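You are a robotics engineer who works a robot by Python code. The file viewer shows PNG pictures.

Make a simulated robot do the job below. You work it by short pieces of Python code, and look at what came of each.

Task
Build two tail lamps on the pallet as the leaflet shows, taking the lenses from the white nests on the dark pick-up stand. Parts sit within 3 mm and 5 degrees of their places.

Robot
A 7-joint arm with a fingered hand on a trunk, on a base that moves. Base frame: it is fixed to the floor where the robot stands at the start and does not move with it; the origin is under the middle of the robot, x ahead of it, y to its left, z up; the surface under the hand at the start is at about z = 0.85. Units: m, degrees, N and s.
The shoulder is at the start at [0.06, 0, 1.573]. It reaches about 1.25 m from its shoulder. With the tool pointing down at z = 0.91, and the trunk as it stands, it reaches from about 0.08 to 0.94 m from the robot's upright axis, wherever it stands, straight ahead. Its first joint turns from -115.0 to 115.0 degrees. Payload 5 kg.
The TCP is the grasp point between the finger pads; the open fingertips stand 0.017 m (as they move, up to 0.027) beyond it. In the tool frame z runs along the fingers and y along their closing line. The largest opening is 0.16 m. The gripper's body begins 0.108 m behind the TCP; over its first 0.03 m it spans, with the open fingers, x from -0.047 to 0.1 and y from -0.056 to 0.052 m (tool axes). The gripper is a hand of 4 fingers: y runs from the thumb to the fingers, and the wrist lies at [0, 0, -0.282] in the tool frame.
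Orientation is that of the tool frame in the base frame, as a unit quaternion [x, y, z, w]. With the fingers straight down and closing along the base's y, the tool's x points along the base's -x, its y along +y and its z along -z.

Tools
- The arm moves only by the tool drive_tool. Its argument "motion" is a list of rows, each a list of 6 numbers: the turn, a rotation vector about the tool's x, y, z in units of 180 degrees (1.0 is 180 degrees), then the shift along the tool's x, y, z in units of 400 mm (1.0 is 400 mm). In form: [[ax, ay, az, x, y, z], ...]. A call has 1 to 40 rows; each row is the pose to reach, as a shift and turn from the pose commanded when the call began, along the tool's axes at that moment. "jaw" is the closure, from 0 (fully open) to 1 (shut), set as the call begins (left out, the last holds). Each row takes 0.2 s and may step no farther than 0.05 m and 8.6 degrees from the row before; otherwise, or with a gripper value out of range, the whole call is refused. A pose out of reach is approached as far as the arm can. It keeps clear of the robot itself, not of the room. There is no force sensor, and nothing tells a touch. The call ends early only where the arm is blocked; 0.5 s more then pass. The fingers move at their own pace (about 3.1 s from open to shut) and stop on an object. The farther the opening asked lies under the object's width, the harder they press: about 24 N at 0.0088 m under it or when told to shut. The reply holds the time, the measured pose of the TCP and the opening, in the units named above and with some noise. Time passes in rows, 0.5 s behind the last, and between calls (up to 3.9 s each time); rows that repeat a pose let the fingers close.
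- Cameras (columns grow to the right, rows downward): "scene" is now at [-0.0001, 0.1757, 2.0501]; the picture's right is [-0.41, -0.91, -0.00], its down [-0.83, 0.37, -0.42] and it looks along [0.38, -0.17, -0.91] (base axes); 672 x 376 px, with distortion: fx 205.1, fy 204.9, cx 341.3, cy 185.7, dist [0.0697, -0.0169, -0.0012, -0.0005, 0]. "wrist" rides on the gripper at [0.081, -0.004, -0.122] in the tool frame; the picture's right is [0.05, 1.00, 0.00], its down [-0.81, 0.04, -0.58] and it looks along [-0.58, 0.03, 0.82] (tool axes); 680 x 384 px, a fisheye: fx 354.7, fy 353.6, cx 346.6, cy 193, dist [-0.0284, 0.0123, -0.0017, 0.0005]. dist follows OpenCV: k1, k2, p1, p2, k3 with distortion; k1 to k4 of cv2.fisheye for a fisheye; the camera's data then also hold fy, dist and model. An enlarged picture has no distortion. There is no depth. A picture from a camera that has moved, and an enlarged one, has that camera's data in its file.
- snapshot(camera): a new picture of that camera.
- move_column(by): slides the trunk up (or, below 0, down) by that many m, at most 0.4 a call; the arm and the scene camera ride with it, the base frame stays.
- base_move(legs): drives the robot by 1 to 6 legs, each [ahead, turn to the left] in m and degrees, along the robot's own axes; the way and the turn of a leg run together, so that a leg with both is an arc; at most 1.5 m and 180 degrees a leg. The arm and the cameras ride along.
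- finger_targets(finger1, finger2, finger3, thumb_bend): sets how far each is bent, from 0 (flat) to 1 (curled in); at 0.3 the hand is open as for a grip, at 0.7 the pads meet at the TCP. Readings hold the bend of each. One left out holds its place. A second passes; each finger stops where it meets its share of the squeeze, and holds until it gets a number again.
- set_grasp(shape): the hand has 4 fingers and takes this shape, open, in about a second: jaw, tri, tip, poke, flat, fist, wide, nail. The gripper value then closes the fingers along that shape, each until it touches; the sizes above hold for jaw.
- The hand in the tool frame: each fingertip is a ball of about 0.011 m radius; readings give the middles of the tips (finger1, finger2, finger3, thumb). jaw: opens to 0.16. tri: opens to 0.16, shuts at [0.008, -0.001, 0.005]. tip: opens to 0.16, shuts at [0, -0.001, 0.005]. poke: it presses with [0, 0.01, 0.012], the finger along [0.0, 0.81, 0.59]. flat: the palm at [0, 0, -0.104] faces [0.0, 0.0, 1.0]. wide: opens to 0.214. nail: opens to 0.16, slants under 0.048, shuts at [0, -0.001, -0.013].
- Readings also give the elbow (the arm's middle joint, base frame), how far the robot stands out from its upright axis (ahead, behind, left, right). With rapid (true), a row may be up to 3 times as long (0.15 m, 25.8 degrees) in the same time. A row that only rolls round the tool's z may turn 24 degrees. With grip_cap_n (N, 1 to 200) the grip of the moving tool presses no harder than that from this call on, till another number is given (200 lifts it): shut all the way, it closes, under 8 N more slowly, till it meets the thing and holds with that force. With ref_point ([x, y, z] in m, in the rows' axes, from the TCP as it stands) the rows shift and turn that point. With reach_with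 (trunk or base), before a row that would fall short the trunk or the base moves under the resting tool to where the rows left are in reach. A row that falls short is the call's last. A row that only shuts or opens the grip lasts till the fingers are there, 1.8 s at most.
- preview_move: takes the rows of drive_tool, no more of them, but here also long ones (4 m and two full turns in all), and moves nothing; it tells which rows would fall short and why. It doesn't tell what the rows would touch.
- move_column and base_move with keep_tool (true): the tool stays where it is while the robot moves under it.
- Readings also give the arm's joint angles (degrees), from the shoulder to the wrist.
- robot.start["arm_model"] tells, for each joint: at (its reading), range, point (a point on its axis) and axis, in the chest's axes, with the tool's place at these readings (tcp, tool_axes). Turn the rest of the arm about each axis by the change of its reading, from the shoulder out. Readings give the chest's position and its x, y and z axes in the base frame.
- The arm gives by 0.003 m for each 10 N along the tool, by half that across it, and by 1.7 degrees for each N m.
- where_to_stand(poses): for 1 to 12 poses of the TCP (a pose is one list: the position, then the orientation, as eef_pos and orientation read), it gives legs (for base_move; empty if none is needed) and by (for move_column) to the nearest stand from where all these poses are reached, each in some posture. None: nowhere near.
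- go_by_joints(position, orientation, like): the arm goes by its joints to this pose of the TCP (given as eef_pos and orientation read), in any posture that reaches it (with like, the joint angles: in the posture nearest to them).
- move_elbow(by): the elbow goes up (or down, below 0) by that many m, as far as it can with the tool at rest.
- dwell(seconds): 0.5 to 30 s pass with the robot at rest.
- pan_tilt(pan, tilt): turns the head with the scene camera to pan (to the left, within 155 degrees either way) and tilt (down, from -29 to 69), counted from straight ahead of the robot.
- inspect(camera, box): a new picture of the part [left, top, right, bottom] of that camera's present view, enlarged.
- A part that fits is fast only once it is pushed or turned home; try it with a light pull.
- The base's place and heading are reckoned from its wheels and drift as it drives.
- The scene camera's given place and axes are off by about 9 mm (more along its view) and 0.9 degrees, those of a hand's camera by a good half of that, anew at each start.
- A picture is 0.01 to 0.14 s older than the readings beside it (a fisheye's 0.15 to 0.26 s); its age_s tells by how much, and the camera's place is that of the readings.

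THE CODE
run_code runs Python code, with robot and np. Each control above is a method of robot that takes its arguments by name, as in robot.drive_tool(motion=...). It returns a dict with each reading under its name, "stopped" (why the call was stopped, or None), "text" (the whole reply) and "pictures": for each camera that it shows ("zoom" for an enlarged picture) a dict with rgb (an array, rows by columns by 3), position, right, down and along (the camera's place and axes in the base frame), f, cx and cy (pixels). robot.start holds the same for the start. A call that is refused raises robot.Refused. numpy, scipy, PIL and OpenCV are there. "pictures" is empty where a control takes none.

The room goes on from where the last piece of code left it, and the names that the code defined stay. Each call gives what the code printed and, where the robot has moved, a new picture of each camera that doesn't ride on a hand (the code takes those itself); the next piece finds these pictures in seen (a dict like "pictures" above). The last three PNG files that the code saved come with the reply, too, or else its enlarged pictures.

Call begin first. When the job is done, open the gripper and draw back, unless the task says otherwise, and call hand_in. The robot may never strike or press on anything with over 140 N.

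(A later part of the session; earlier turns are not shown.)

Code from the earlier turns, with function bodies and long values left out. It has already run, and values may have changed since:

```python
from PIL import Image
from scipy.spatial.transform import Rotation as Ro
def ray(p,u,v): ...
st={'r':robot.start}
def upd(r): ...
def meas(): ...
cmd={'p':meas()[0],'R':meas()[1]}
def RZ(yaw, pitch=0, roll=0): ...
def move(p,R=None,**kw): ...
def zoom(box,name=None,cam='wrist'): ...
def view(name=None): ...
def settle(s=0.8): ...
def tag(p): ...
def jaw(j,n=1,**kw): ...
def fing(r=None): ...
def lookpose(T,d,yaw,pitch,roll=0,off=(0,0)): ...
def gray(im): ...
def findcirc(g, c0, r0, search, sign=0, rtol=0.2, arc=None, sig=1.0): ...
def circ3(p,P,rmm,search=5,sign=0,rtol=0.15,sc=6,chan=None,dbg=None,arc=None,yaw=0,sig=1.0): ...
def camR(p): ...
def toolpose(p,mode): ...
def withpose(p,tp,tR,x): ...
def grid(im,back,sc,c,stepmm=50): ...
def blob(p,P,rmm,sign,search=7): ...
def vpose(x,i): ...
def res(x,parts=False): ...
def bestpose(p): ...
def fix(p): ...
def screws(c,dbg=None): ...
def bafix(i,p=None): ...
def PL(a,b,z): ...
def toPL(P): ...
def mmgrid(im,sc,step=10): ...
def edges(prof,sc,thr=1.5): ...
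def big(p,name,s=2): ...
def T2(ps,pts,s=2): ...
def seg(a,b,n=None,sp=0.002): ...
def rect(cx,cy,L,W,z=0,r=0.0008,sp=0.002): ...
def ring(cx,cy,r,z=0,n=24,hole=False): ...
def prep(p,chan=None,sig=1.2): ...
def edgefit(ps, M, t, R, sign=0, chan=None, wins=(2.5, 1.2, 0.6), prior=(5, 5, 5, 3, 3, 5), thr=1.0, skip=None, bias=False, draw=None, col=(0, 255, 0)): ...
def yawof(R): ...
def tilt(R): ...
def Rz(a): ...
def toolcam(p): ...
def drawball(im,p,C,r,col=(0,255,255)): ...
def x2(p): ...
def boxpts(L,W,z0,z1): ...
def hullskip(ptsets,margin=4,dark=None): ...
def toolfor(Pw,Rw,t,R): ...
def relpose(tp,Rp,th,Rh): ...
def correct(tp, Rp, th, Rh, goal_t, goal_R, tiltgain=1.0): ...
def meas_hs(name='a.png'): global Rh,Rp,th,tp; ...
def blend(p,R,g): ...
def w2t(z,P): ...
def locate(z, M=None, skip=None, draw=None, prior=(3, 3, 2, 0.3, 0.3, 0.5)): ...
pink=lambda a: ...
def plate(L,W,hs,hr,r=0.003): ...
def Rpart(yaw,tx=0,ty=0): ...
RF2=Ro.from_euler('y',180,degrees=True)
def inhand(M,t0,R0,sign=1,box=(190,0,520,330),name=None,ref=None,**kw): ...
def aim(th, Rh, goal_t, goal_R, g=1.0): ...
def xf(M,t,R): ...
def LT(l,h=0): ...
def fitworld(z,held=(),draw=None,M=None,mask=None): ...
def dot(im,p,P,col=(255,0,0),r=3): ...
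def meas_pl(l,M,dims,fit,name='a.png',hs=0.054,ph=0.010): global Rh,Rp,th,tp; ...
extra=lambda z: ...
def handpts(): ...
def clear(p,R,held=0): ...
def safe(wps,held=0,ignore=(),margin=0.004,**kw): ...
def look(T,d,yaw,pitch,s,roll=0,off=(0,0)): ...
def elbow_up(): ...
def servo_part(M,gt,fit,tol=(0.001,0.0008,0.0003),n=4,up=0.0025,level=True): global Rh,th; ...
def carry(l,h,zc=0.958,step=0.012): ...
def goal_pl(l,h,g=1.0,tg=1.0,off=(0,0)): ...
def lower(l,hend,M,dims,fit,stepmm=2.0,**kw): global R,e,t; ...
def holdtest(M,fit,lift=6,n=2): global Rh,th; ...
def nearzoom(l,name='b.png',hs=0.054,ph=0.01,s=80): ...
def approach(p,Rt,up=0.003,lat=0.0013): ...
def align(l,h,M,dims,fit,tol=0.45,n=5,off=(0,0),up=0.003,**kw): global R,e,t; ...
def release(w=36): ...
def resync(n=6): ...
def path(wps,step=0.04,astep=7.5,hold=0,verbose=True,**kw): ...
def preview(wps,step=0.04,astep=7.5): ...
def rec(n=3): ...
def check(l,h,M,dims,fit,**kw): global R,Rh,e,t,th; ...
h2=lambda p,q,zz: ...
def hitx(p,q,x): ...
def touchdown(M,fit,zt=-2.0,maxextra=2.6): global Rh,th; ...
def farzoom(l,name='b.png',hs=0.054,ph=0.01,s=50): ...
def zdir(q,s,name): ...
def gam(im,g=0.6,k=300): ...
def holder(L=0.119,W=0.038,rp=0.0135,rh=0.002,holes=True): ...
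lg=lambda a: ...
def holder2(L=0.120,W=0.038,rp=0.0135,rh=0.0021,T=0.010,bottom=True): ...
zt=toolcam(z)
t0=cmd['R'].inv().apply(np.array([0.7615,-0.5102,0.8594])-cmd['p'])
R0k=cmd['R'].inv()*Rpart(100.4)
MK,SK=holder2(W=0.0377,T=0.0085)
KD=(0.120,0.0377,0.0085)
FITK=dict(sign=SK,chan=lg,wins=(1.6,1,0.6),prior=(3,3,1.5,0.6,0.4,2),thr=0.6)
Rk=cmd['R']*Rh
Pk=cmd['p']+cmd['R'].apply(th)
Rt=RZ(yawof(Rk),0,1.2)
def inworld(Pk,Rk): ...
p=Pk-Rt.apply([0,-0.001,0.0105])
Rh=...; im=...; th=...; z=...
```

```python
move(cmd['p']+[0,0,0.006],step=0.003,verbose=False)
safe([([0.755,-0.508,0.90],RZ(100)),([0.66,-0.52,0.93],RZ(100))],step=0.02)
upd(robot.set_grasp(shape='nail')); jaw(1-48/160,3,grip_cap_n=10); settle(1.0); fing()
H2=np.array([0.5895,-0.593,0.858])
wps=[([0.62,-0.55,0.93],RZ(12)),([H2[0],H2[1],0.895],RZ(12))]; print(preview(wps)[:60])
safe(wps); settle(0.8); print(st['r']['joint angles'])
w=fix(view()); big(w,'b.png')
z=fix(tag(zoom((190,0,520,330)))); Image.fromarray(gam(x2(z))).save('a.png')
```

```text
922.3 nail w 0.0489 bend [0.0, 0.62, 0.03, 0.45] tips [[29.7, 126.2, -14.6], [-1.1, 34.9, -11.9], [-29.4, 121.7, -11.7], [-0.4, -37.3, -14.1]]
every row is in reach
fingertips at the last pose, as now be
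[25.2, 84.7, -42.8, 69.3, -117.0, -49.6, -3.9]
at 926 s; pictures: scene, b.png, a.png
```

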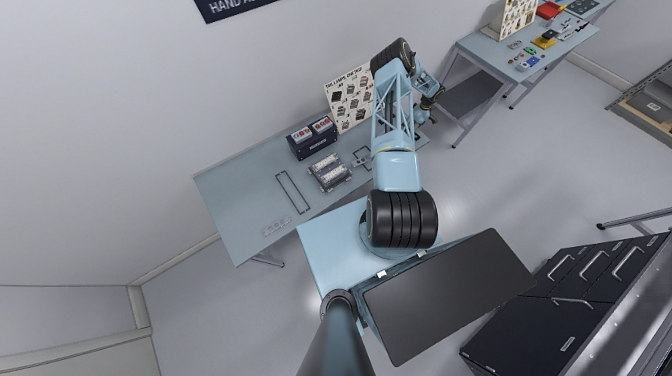

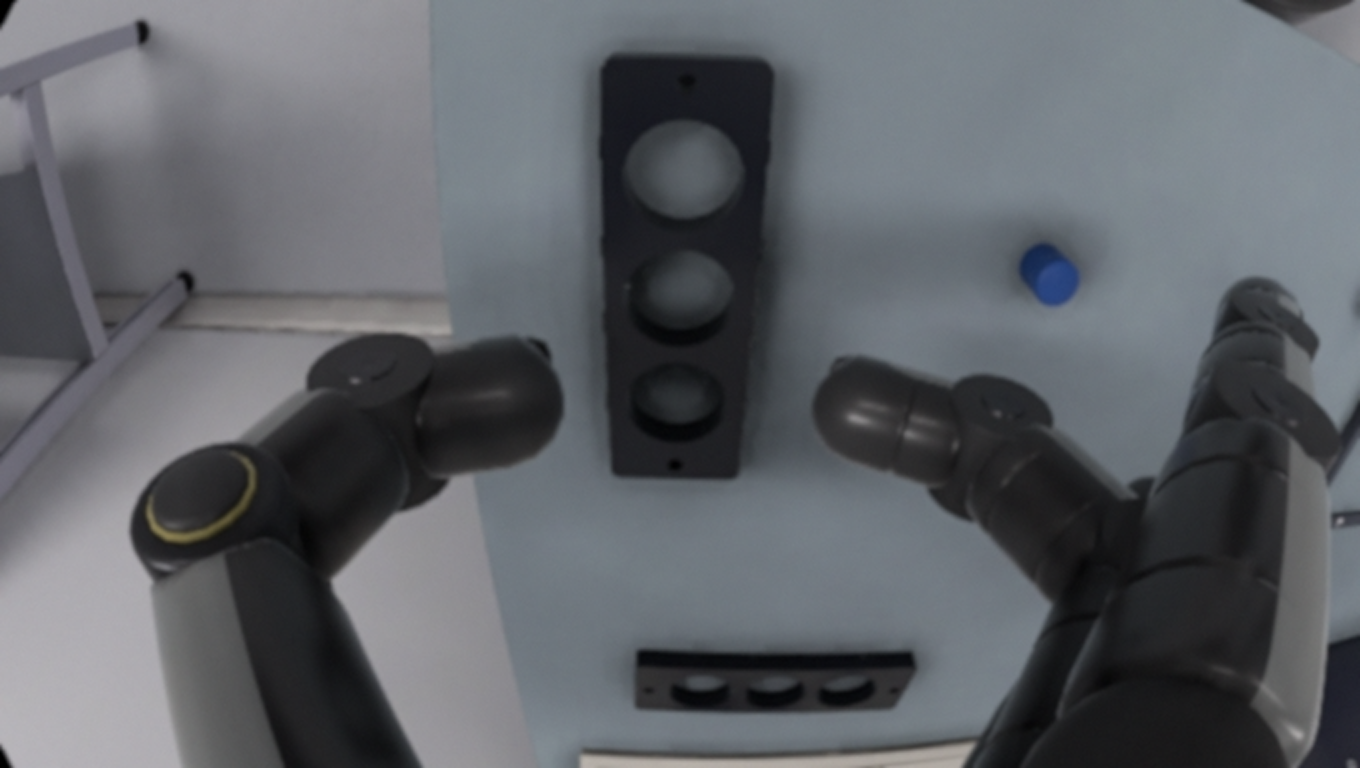

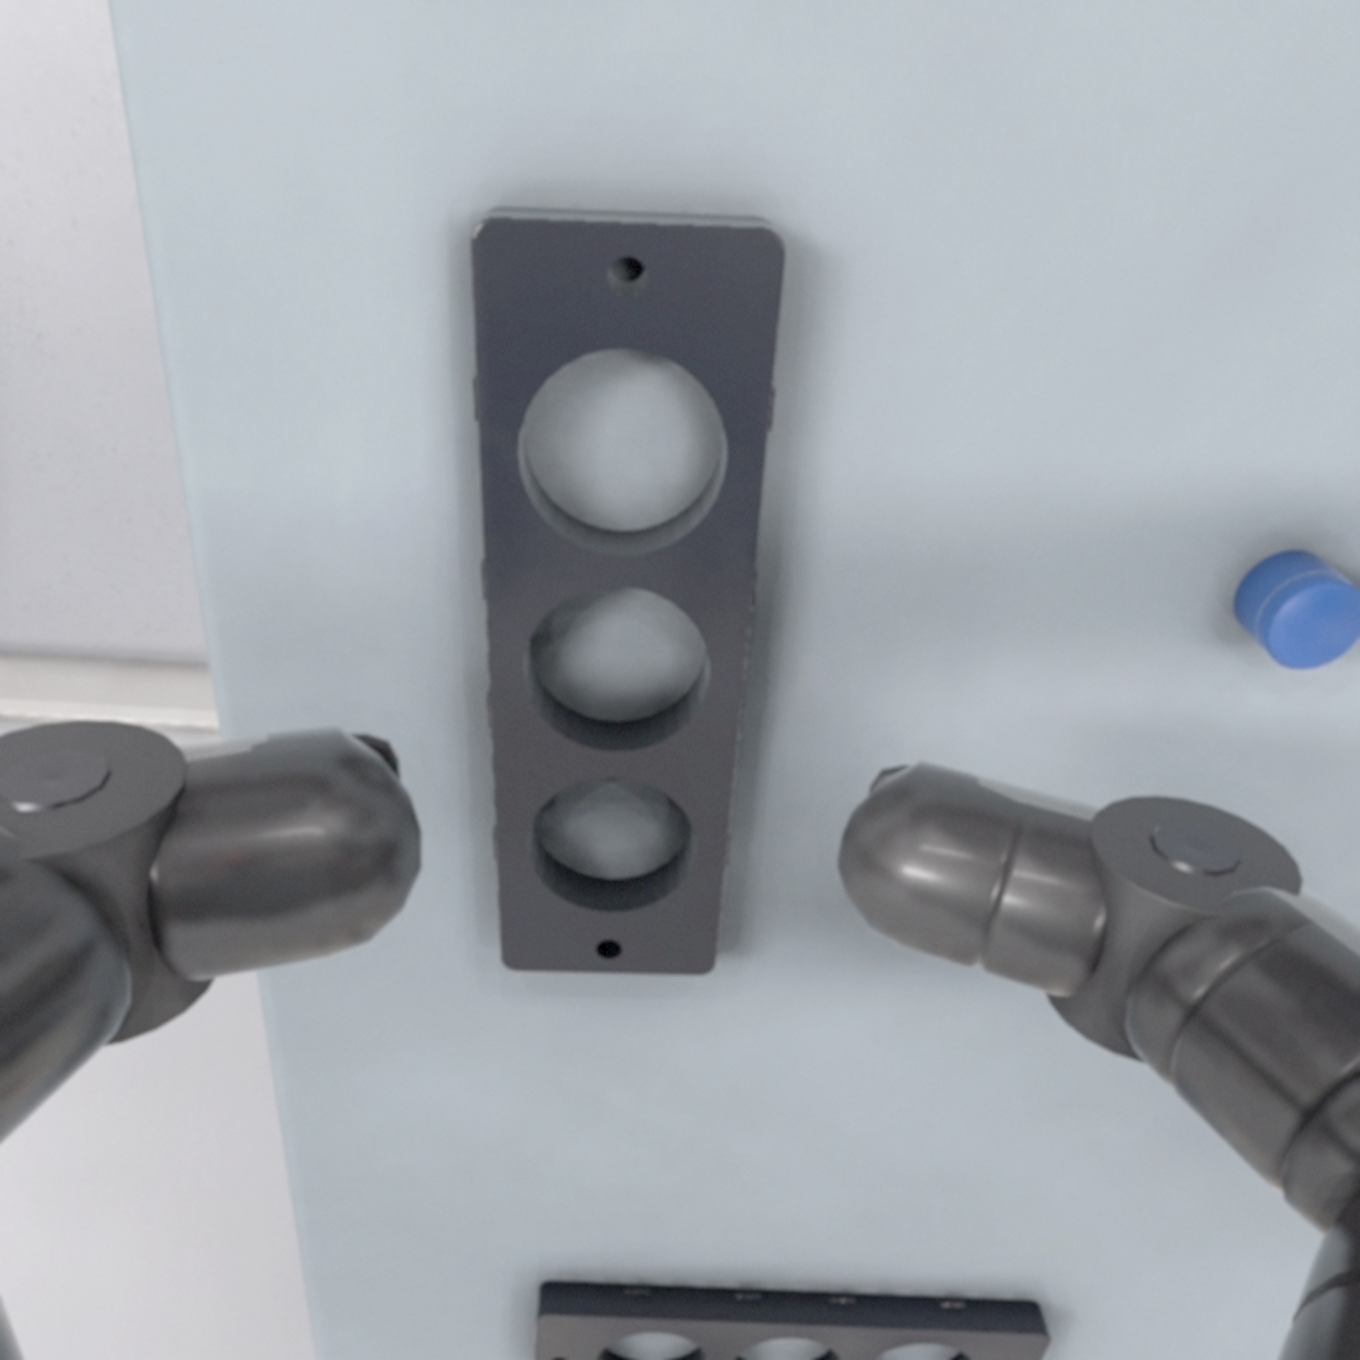

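```python
zt=toolcam(z)
def guess2(zt,qa,qb,zz):
    def hz(q):
        d=ray(zt,(q[0]+.5)/2-.5,(q[1]+.5)/2-.5); return zt['position']+d*(zz-zt['position'][2])/d[2]
    a,b=hz(qa),hz(qb); return a,b
a,b=guess2(zt,(627,275),(609,949),0.037); print(a,b,np.linalg.norm(a-b)); print('cap',guess2(zt,(1312,620),(1312,620),0.032)[0])
th=(a+b)/2; Rh=Ro.from_rotvec([0,0,np.arctan2(*(a-b)[1::-1])])*RF2
th,Rh,z,im=inhand(MK,th,Rh,**dict(FITK,wins=(2.5,1.2,0.6),prior=(3,3,3,.6,.4,2)))
z,im=servo_part(MK,np.array([0,-0.001,0.008]),FITK,tol=(0.001,0.001,0.002),n=2)
z,im=servo_part(MK,np.array([0,-0.001,-0.004]),FITK,tol=(0.001,0.001,0.001),n=2); fing()
touchdown(MK,FITK,-9.0,maxextra=2.0)
Image.fromarray(gam(im)).save('b.png')
```

```text
[ 0.0525 -0.0032  0.037 ] [-0.058  -0.0018  0.037 ] 0.1104751655545412
cap [0.0129 0.0955 0.032 ]
in tool mm [-1.36 -2.56 34.77] rot [ 0.3  -0.15 -0.62] {'n': 292, 'inl': 231, 'med': 0.073, 'bias': np.float64(-0.0)}
in tool mm [ 0.31 -0.98  7.87] rot [ 0.16 -0.15 -0.16] {'n': 295, 'inl': 230, 'med': 0.08, 'bias': np.float64(-0.0)}
in tool mm [-0.39  0.19 -4.09] rot [ 0.22 -0.12 -0.16] {'n': 286, 'inl': 212, 'med': 0.068, 'bias': np.float64(-0.0)}
in tool mm [-0.3  -2.06 -4.24] rot [ 0.31 -0.12  0.33] {'n': 293, 'inl': 216, 'med': 0.072, 'bias': np.float64(-0.0)}
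931.2 nail w 0.0489 bend [0.01, 0.62, 0.03, 0.45] tips [[30.0, 124.8, -15.2], [-1.1, 34.9, -11.9], [-29.4, 121.7, -11.7], [-0.4, -37.3, -14.1]]
in tool mm [-0.05 -1.76 -6.88] rot [ 0.3  -0.11  0.32] {'n': 288, 'inl': 224, 'med': 0.063, 'bias': np.float64(-0.0)}
in tool mm [ 0.24 -1.55 -8.48] rot [ 0.33 -0.12  0.33] {'n': 286, 'inl': 221, 'med': 0.072, 'bias': np.float64(-0.0)}
in tool mm [ 0.39 -1.41 -9.23] rot [ 0.33 -0.13  0.33] {'n': 289, 'inl': 228, 'med': 0.068, 'bias': np.float64(-0.0)}
934.3 nail w 0.0488 bend [0.01, 0.62, 0.03, 0.45] tips [[30.0, 124.8, -15.2], [-1.1, 34.9, -11.9], [-29.4, 121.7, -11.7], [-0.4, -37.3, -14.1]]
[ 0.5909 -0.5933  0.85  ]
at 934 s; pictures: scene, a.png, b.png
```

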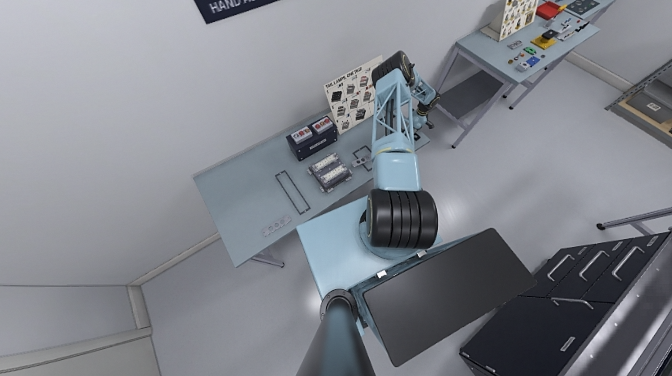

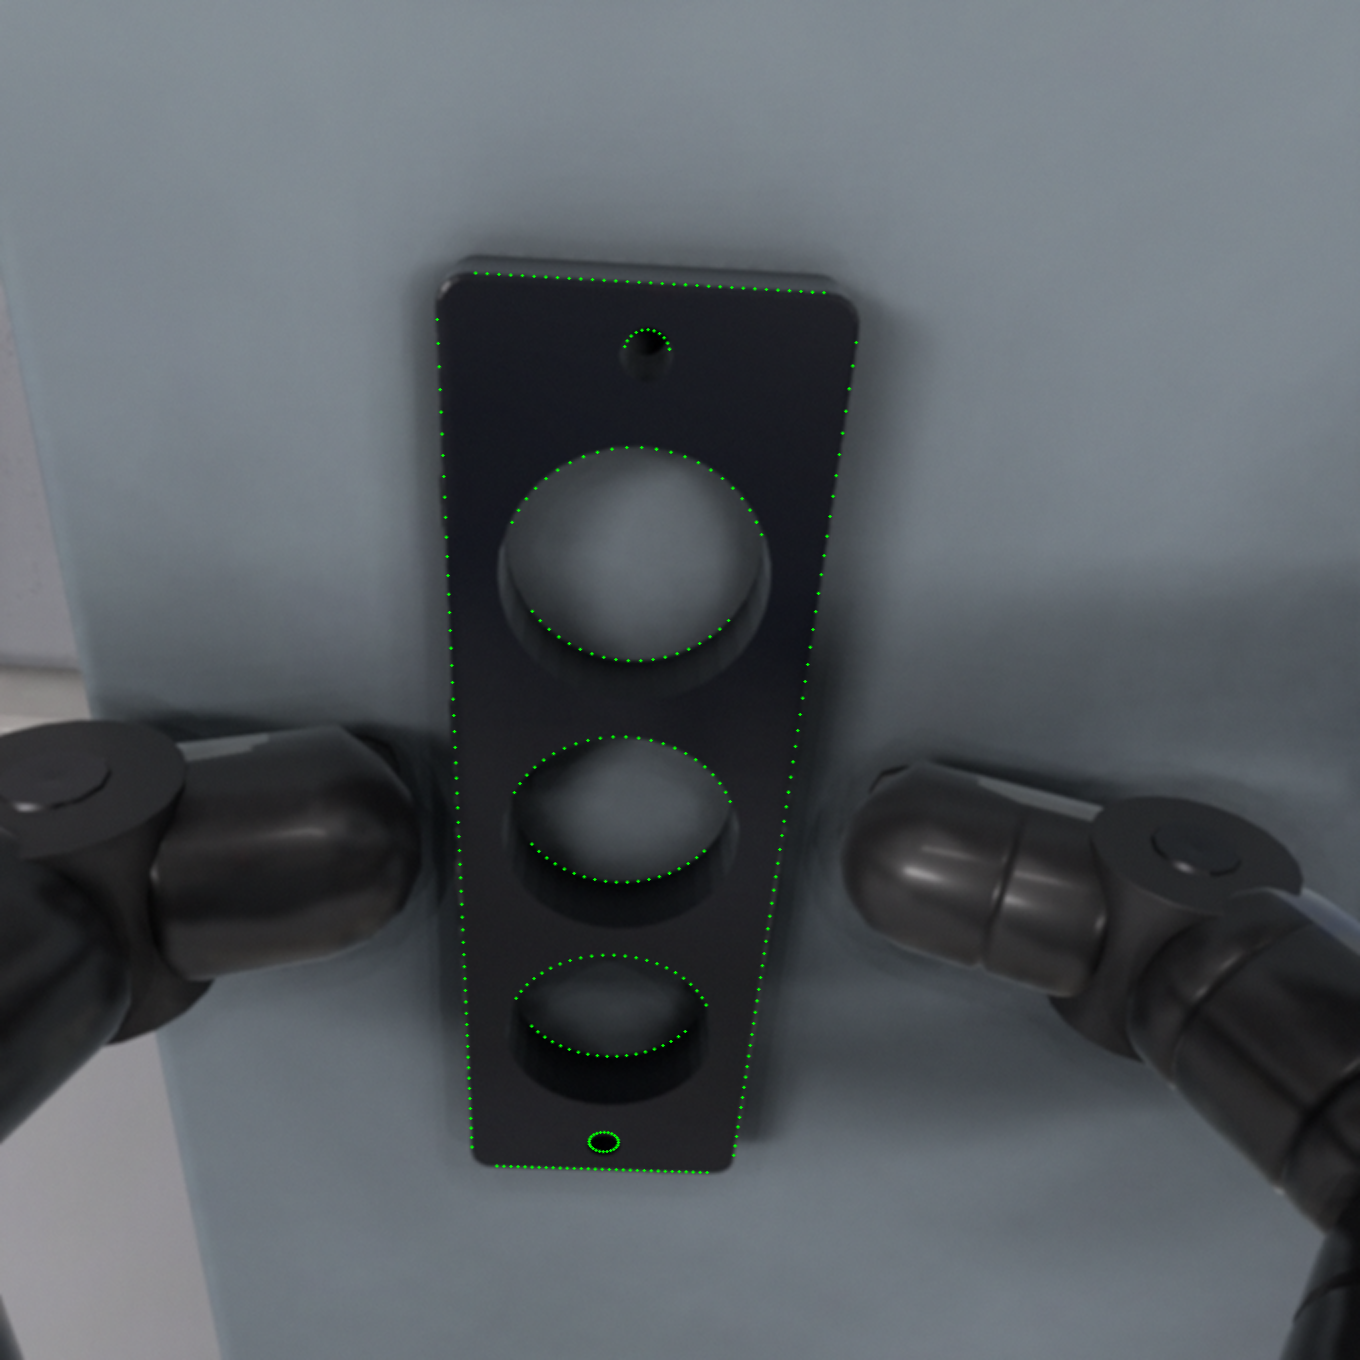

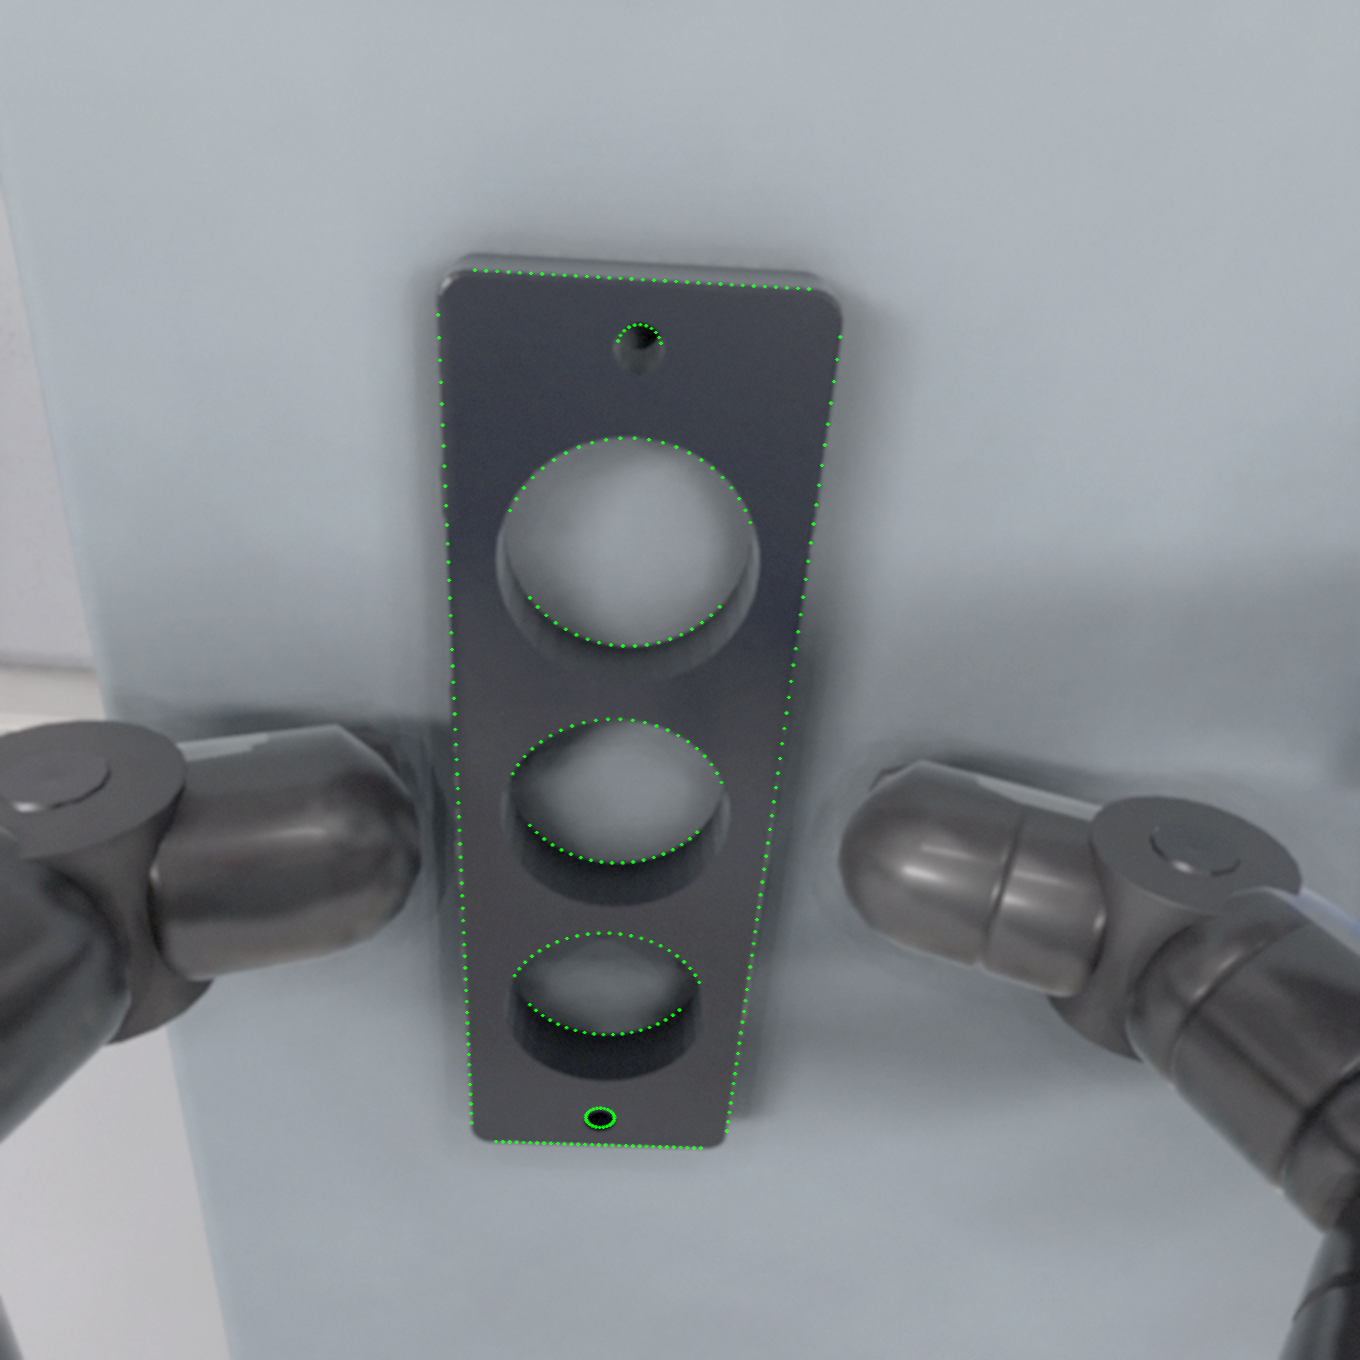

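```python
move(cmd['p']-[0,0,0.0013],verbose=False); settle(0.5); th,Rh,z,im=inhand(MK,th,Rh,**FITK)
jaw(1,3,grip_cap_n=3); settle(1.5); fing(); th,Rh,z,im=inhand(MK,th,Rh,**FITK)
FITK2=dict(FITK,prior=(3,3,2.5,4,4,3),wins=(2,1,0.6))
move(cmd['p']+[0,0,0.005],step=0.002,verbose=False); settle(1); fing(); th,Rh,z,im=inhand(MK,th,Rh,name='a.png',**FITK2)
```

```text
in tool mm [ 0.37 -2.03 -9.62] rot [ 0.18 -0.11  0.32] {'n': 292, 'inl': 228, 'med': 0.069, 'bias': np.float64(-0.0)}
937.9 nail w 0.0331 bend [0.08, 0.67, 0.11, 0.5] tips [[29.4, 115.1, -6.7], [0.0, 26.0, -12.1], [-29.9, 113.6, -6.9], [0.1, -30.5, -13.2]]
in tool mm [ 0.4  -1.47 -9.35] rot [ 0.18 -0.17  0.34] {'n': 286, 'inl': 224, 'med': 0.078, 'bias': np.float64(-0.0)}
939.8 nail w 0.0331 bend [0.1, 0.67, 0.13, 0.5] tips [[29.8, 113.7, -6.0], [0.0, 26.0, -12.1], [-29.9, 112.5, -6.1], [0.1, -30.5, -13.2]]
in tool mm [ 0.38 -1.51 -9.18] rot [-0.1  -0.29  0.34] {'n': 280, 'inl': 210, 'med': 0.099, 'bias': np.float64(-0.0)}
at 940 s; pictures: scene, a.png
```

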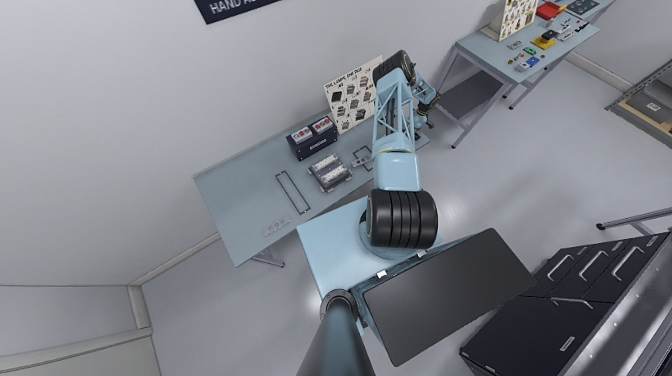

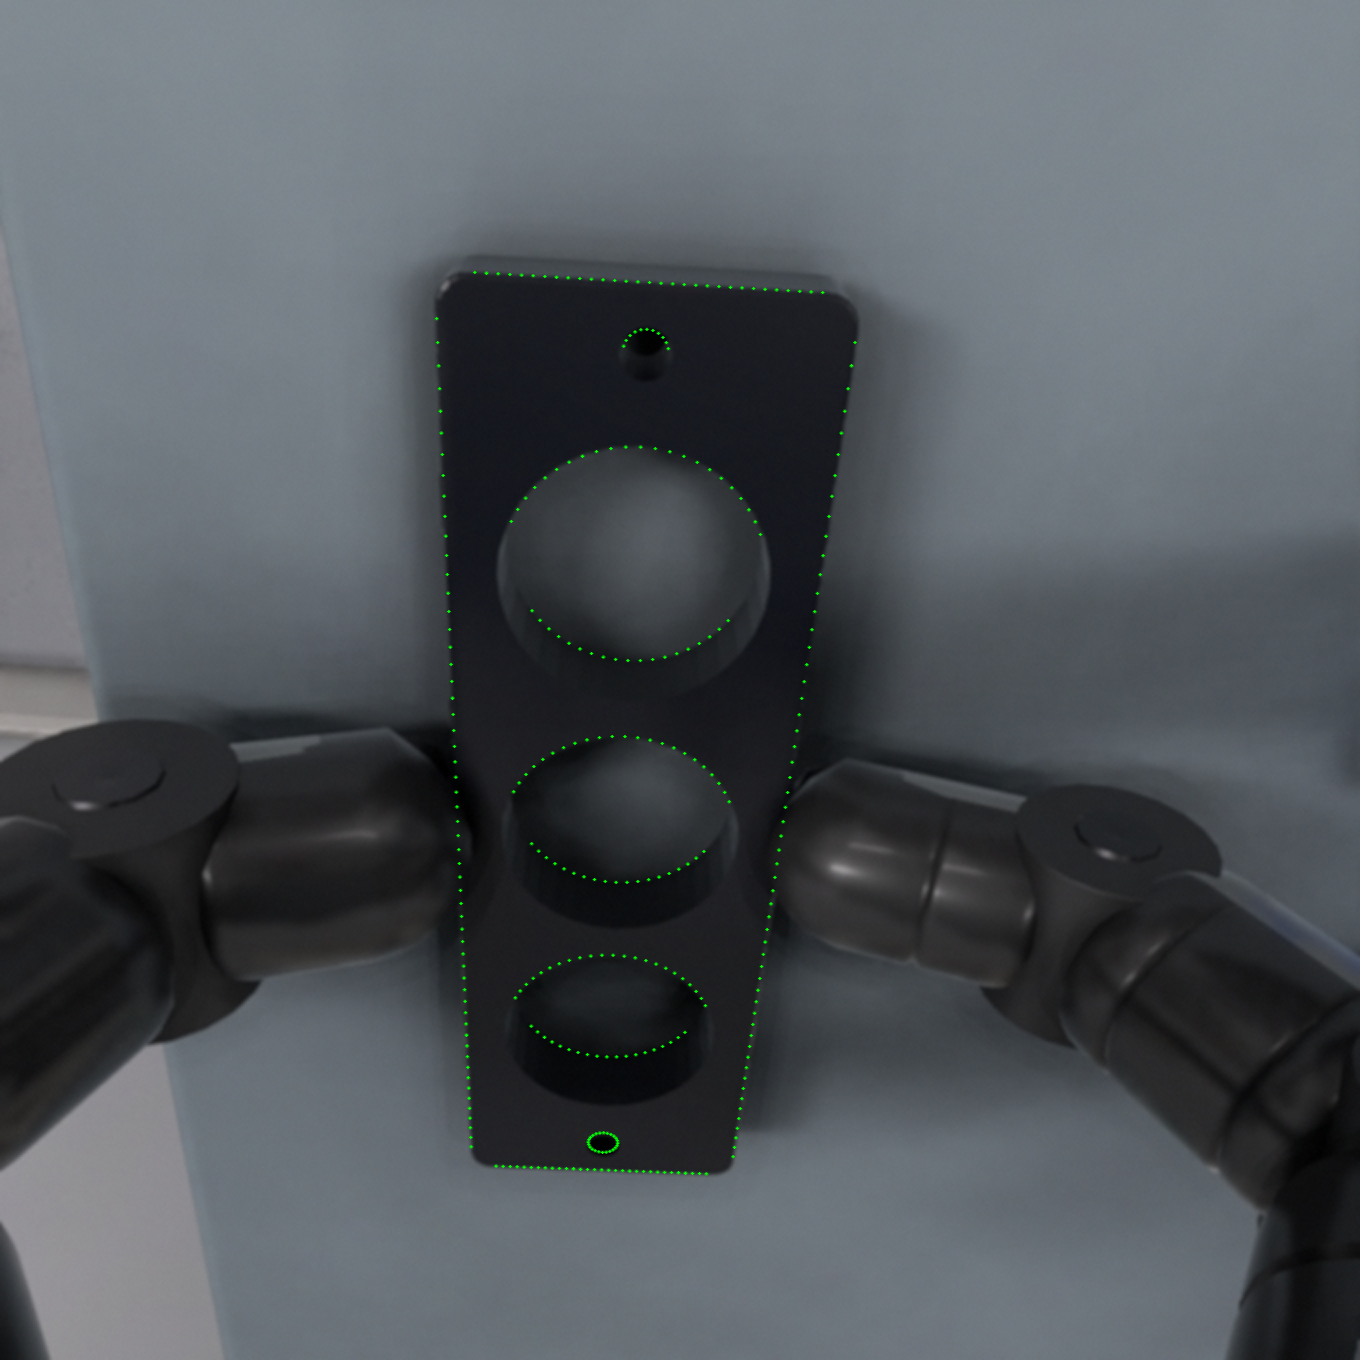

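```python
holdtest(MK,FITK2,lift=16,n=3)
```

```text
943.0 nail w 0.0331 bend [0.11, 0.67, 0.14, 0.5] tips [[30.9, 112.1, -4.5], [0.0, 26.0, -12.1], [-30.1, 110.1, -4.5], [0.1, -30.5, -13.2]]
in tool mm [ 0.45 -1.49 -9.4 ] rot [ 0.11 -0.15  0.37] {'n': 312, 'inl': 269, 'med': 0.054, 'bias': np.float64(-0.0)}
948.5 nail w 0.0331 bend [0.11, 0.67, 0.14, 0.5] tips [[30.9, 112.1, -4.5], [0.0, 26.0, -12.1], [-30.1, 110.1, -4.5], [0.1, -30.5, -13.2]]
in tool mm [ 0.44 -1.5  -9.37] rot [ 0.08 -0.17  0.37] {'n': 312, 'inl': 267, 'med': 0.052, 'bias': np.float64(-0.0)}
954.2 nail w 0.0331 bend [0.11, 0.67, 0.14, 0.5] tips [[30.9, 112.1, -4.5], [0.0, 26.0, -12.1], [-30.1, 110.1, -4.5], [0.1, -30.5, -13.2]]
in tool mm [ 0.44 -1.5  -9.38] rot [ 0.04 -0.17  0.37] {'n': 312, 'inl': 270, 'med': 0.049, 'bias': np.float64(-0.0)}
959.8 nail w 0.0331 bend [0.11, 0.67, 0.14, 0.5] tips [[30.9, 112.1, -4.5], [0.0, 26.0, -12.1], [-30.1, 110.1, -4.5], [0.1, -30.5, -13.2]]
in tool mm [ 0.44 -1.51 -9.37] rot [ 0.04 -0.17  0.37] {'n': 312, 'inl': 267, 'med': 0.05, 'bias': np.float64(-0.0)}
at 960 s; pictures: scene, a.png
```

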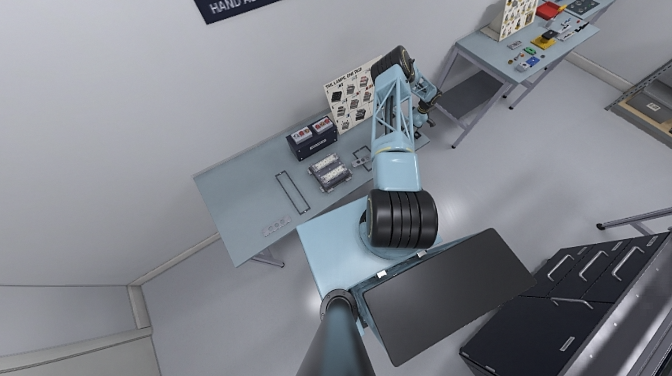

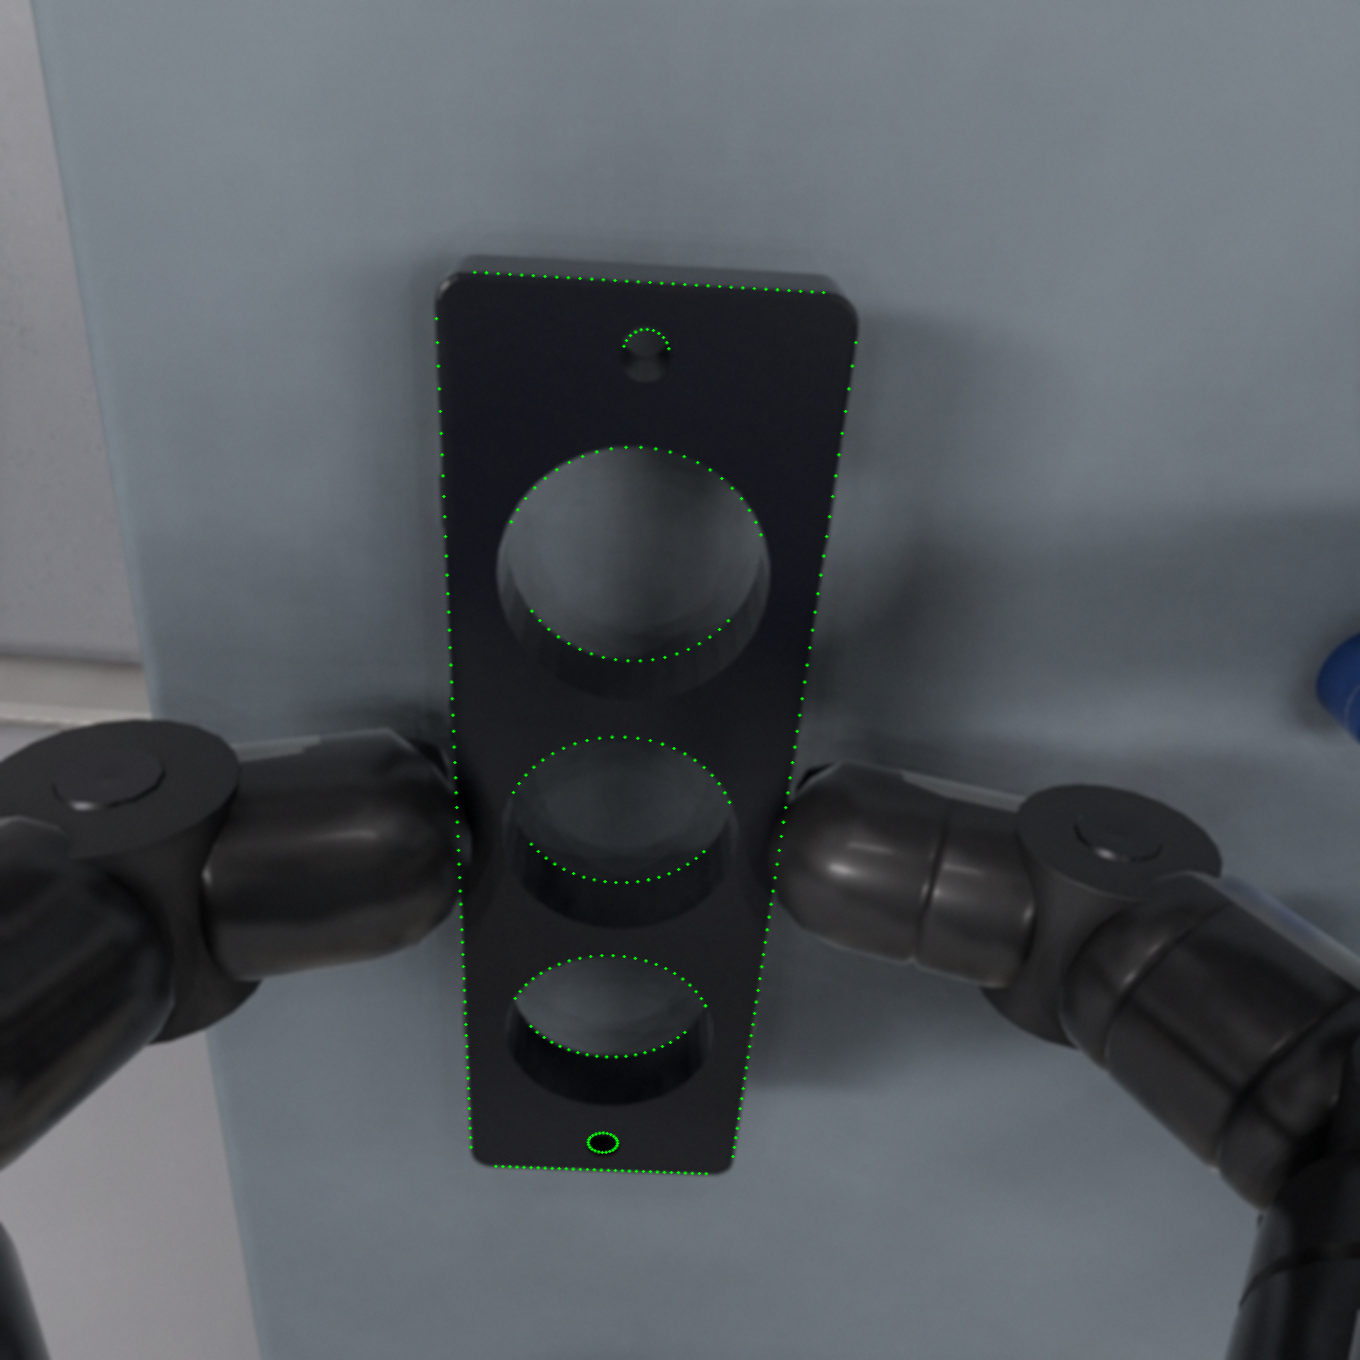

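```python
safe([([cmd['p'][0],cmd['p'][1],0.89],cmd['R']),([0.63,-0.45,0.89],RZ(20)),([0.64,-0.38,0.89],RZ(100.6))],held=0.06,step=0.012,astep=4); settle(0.5); fing()
th,Rh,z,im=inhand(MK,th,Rh,**FITK2); print(st['r']['joint angles'],st['r']['elbow'])
move([0.62,-0.30,0.965],step=0.012,verbose=False)
p,Rt=carry('far',25,zc=0.965); settle(0.8)
print(st['r']['joint angles'],p,meas()[0]-cmd['p'])
t,R,e,z,im=meas_pl('far',MK,KD,FITK2)
```

```text
967.9 nail w 0.0331 bend [0.11, 0.67, 0.14, 0.5] tips [[30.9, 112.1, -4.5], [0.0, 26.0, -12.1], [-30.1, 110.1, -4.5], [0.1, -30.5, -13.2]]
in tool mm [ 0.47 -1.51 -9.34] rot [-0.35 -0.24  0.27] {'n': 314, 'inl': 279, 'med': 0.046, 'bias': np.float64(-0.0)}
[16.9, 72.9, -23.0, 88.7, -129.8, -29.3, -80.6] [0.5222, -0.156, 1.5587]
970.8 nail w 0.0331 bend [0.11, 0.67, 0.14, 0.5] tips [[30.9, 112.1, -4.5], [0.0, 26.0, -12.1], [-30.1, 110.1, -4.5], [0.1, -30.5, -13.2]]
976.5 nail w 0.0331 bend [0.11, 0.67, 0.14, 0.51] tips [[30.9, 112.1, -4.5], [0.0, 26.0, -12.1], [-30.1, 110.1, -4.5], [0.1, -30.5, -13.2]]
[-11.7, 56.1, -12.9, 119.0, -116.6, -12.1, -69.0] [0.586  0.0015 0.9273] [-0.0012 -0.0004 -0.0011]
in tool mm [ 0.38 -1.56 -9.09] rot [-0.18 -0.4   0.28] {'n': 319, 'inl': 260, 'med': 0.064, 'bias': np.float64(-0.0)}
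 lamp frame: centre [ 1.19 -0.43 61.45] rot [ 0.27 -0.57 -0.5 ] holes (underside) vs pins [[1.28, 0.08, 52.42], [1.27, -0.86, 53.48]] {'n': 261, 'inl': 202, 'med': 0.066, 'bias': np.float64(-0.0)}
at 977 s; pictures: scene, a.png
```

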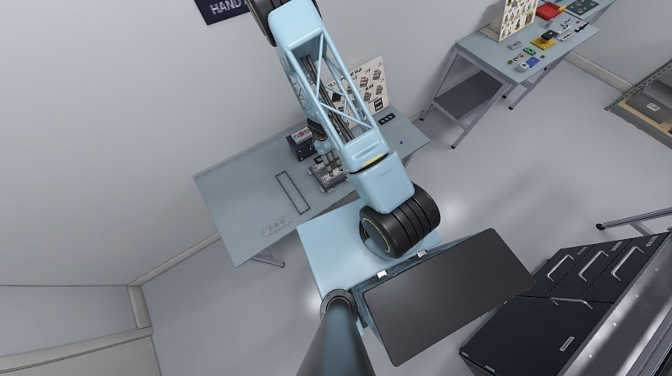

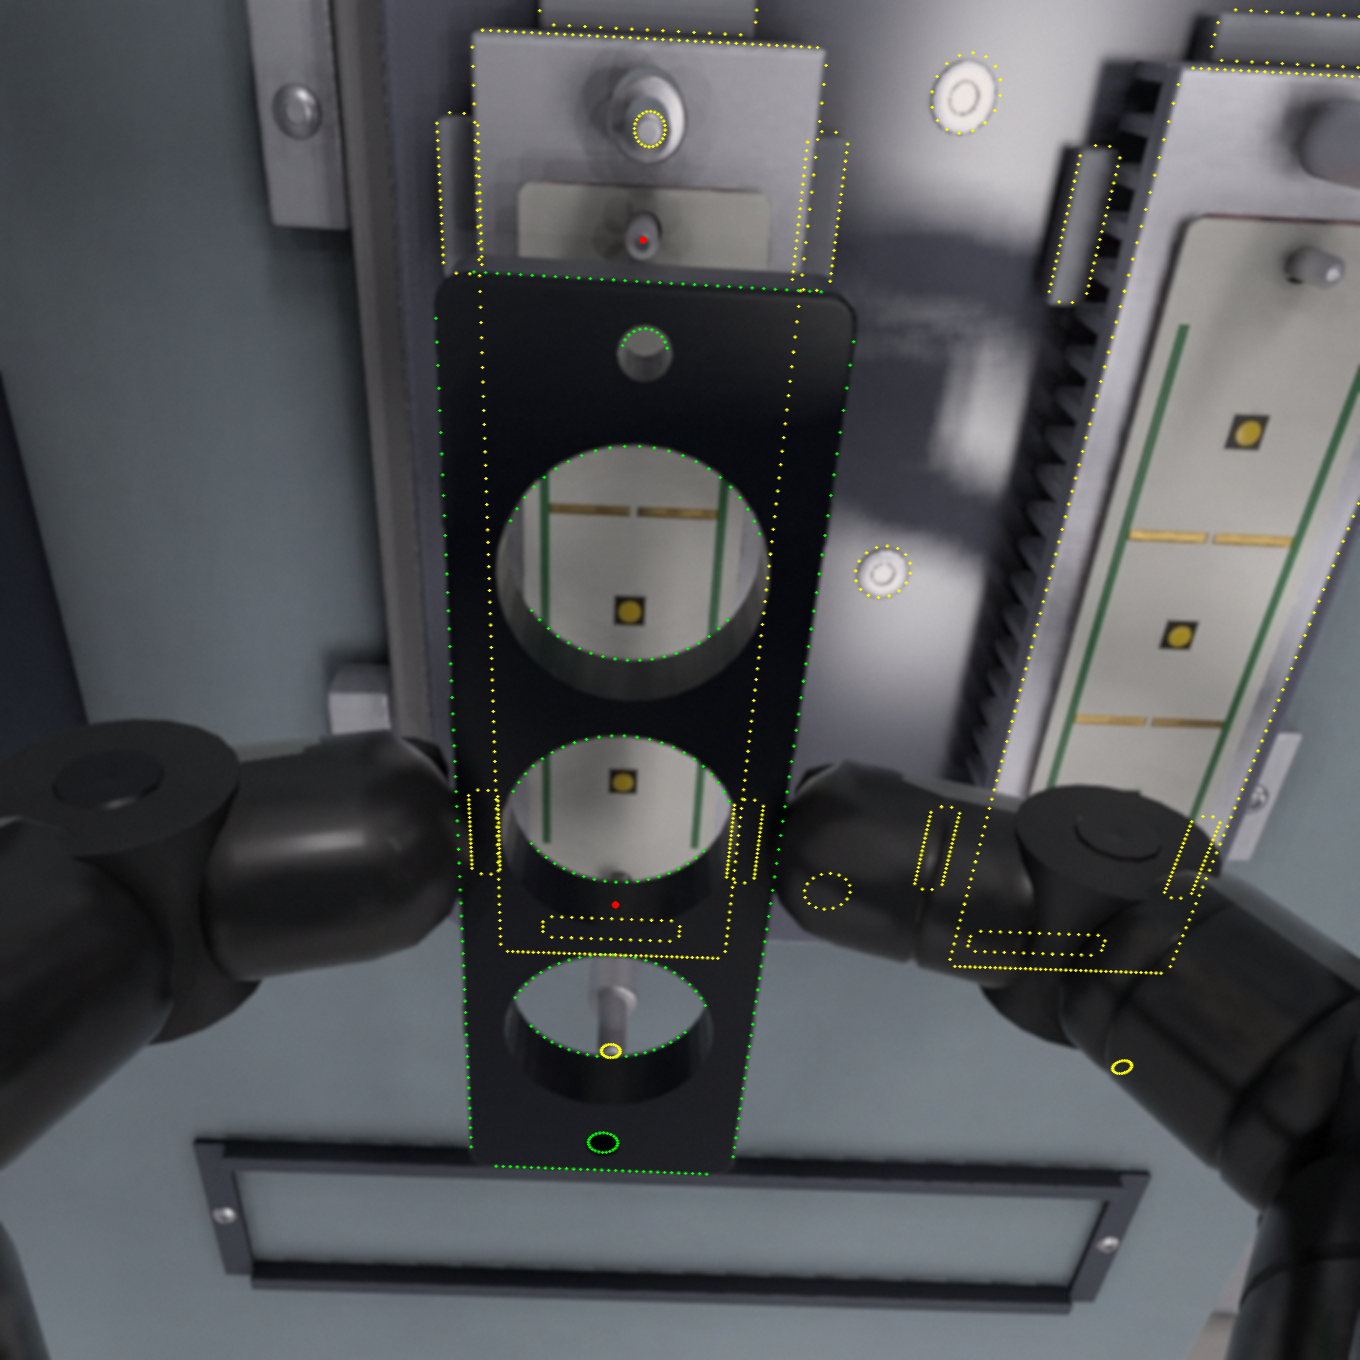

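```python
p,Rt=goal_pl('far',45,off=(0.3,0.1)); path([([p[0],p[1],cmd['p'][2]],Rt),(p,Rt)],step=0.008,verbose=False); settle(0.7)
t,R,e,z,im=meas_pl('far',MK,KD,FITK2)
p,Rt=goal_pl('far',23,0.8,0.7,off=(0.3,0.1)); move(p,Rt,step=0.008,verbose=False); settle(0.7)
t,R,e,z,im=meas_pl('far',MK,KD,FITK2)
print(align('far',20.7,MK,KD,FITK2,tol=0.35,off=(0.4,0.15),n=6)); print(st['r']['joint angles'])
nearzoom('far')
```

```text
in tool mm [ 0.39 -1.57 -9.04] rot [-0.4  -0.41  0.28] {'n': 316, 'inl': 265, 'med': 0.059, 'bias': np.float64(-0.0)}
 lamp frame: centre [-0.03  0.43 45.69] rot [0.11 0.27 0.25] holes (underside) vs pins [[-0.07, 0.22, 37.44], [-0.07, 0.68, 36.94]] {'n': 273, 'inl': 204, 'med': 0.073, 'bias': np.float64(-0.0)}
in tool mm [ 0.41 -1.58 -9.14] rot [-0.32 -0.29  0.36] {'n': 322, 'inl': 280, 'med': 0.066, 'bias': np.float64(-0.0)}
 lamp frame: centre [ 1.3  -1.05 23.  ] rot [-0.24  0.11 -0.53] holes (underside) vs pins [[1.28, -0.59, 14.6], [1.28, -1.59, 14.4]] {'n': 311, 'inl': 209, 'med': 0.109, 'bias': np.float64(-0.0)}
in tool mm [ 0.41 -1.56 -9.15] rot [-0.35 -0.28  0.33] {'n': 311, 'inl': 267, 'med': 0.06, 'bias': np.float64(-0.0)}
 lamp frame: centre [ 0.8  -0.28 21.5 ] rot [-0.26  0.11  0.24] holes (underside) vs pins [[0.78, -0.54, 13.11], [0.78, -0.09, 12.9]] {'n': 310, 'inl': 213, 'med': 0.109, 'bias': np.float64(-0.0)}
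in tool mm [ 0.41 -1.57 -9.04] rot [-0.72 -0.1   0.27] {'n': 307, 'inl': 270, 'med': 0.058, 'bias': np.float64(-0.0)}
 lamp frame: centre [ 0.56 -0.04 19.65] rot [ 0.16  0.38 -0.22] holes (underside) vs pins [[0.5, 0.19, 11.51], [0.5, -0.22, 10.79]] {'n': 313, 'inl': 211, 'med': 0.097, 'bias': np.float64(-0.0)}
in tool mm [ 0.34 -1.56 -8.97] rot [-0.76 -0.32  0.21] {'n': 309, 'inl': 274, 'med': 0.061, 'bias': np.float64(-0.0)}
 lamp frame: centre [ 0.23  0.38 19.93] rot [0.24 0.15 0.35] holes (underside) vs pins [[0.2, 0.09, 11.57], [0.2, 0.75, 11.28]] {'n': 319, 'inl': 212, 'med': 0.107, 'bias': np.float64(-0.0)}
in tool mm [ 0.38 -1.58 -9.06] rot [-0.73 -0.25  0.23] {'n': 311, 'inl': 272, 'med': 0.059, 'bias': np.float64(-0.0)}
 lamp frame: centre [ 0.99  0.35 21.  ] rot [ 0.15  0.23 -0.22] holes (underside) vs pins [[0.95, 0.57, 12.71], [0.95, 0.17, 12.28]] {'n': 306, 'inl': 206, 'med': 0.097, 'bias': np.float64(-0.0)}
in tool mm [ 0.36 -1.58 -9.01] rot [-0.77 -0.31  0.23] {'n': 312, 'inl': 269, 'med': 0.06, 'bias': np.float64(-0.0)}
 lamp frame: centre [-0.46 -0.3  21.17] rot [0.2  0.19 0.29] holes (underside) vs pins [[-0.49, -0.54, 12.85], [-0.49, -0.0, 12.49]] {'n': 316, 'inl': 211, 'med': 0.107, 'bias': np.float64(-0.0)}
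in tool mm [ 0.18 -2.83 -7.5 ] rot [-9.37 -0.39  0.08] {'n': 309, 'inl': 265, 'med': 0.053, 'bias': np.float64(-0.0)}
 lamp frame: centre [ 0.55 -0.66 19.03] rot [ 8.56 -0.12 -0.06] holes (underside) vs pins [[0.57, 0.67, 10.52], [0.57, 0.53, 10.73]] {'n': 309, 'inl': 209, 'med': 0.09, 'bias': np.float64(-0.0)}
False
[-5.3, 60.0, -5.7, 117.1, -113.9, -5.3, -74.5]
at 991 s; pictures: scene, a.png, b.png
```

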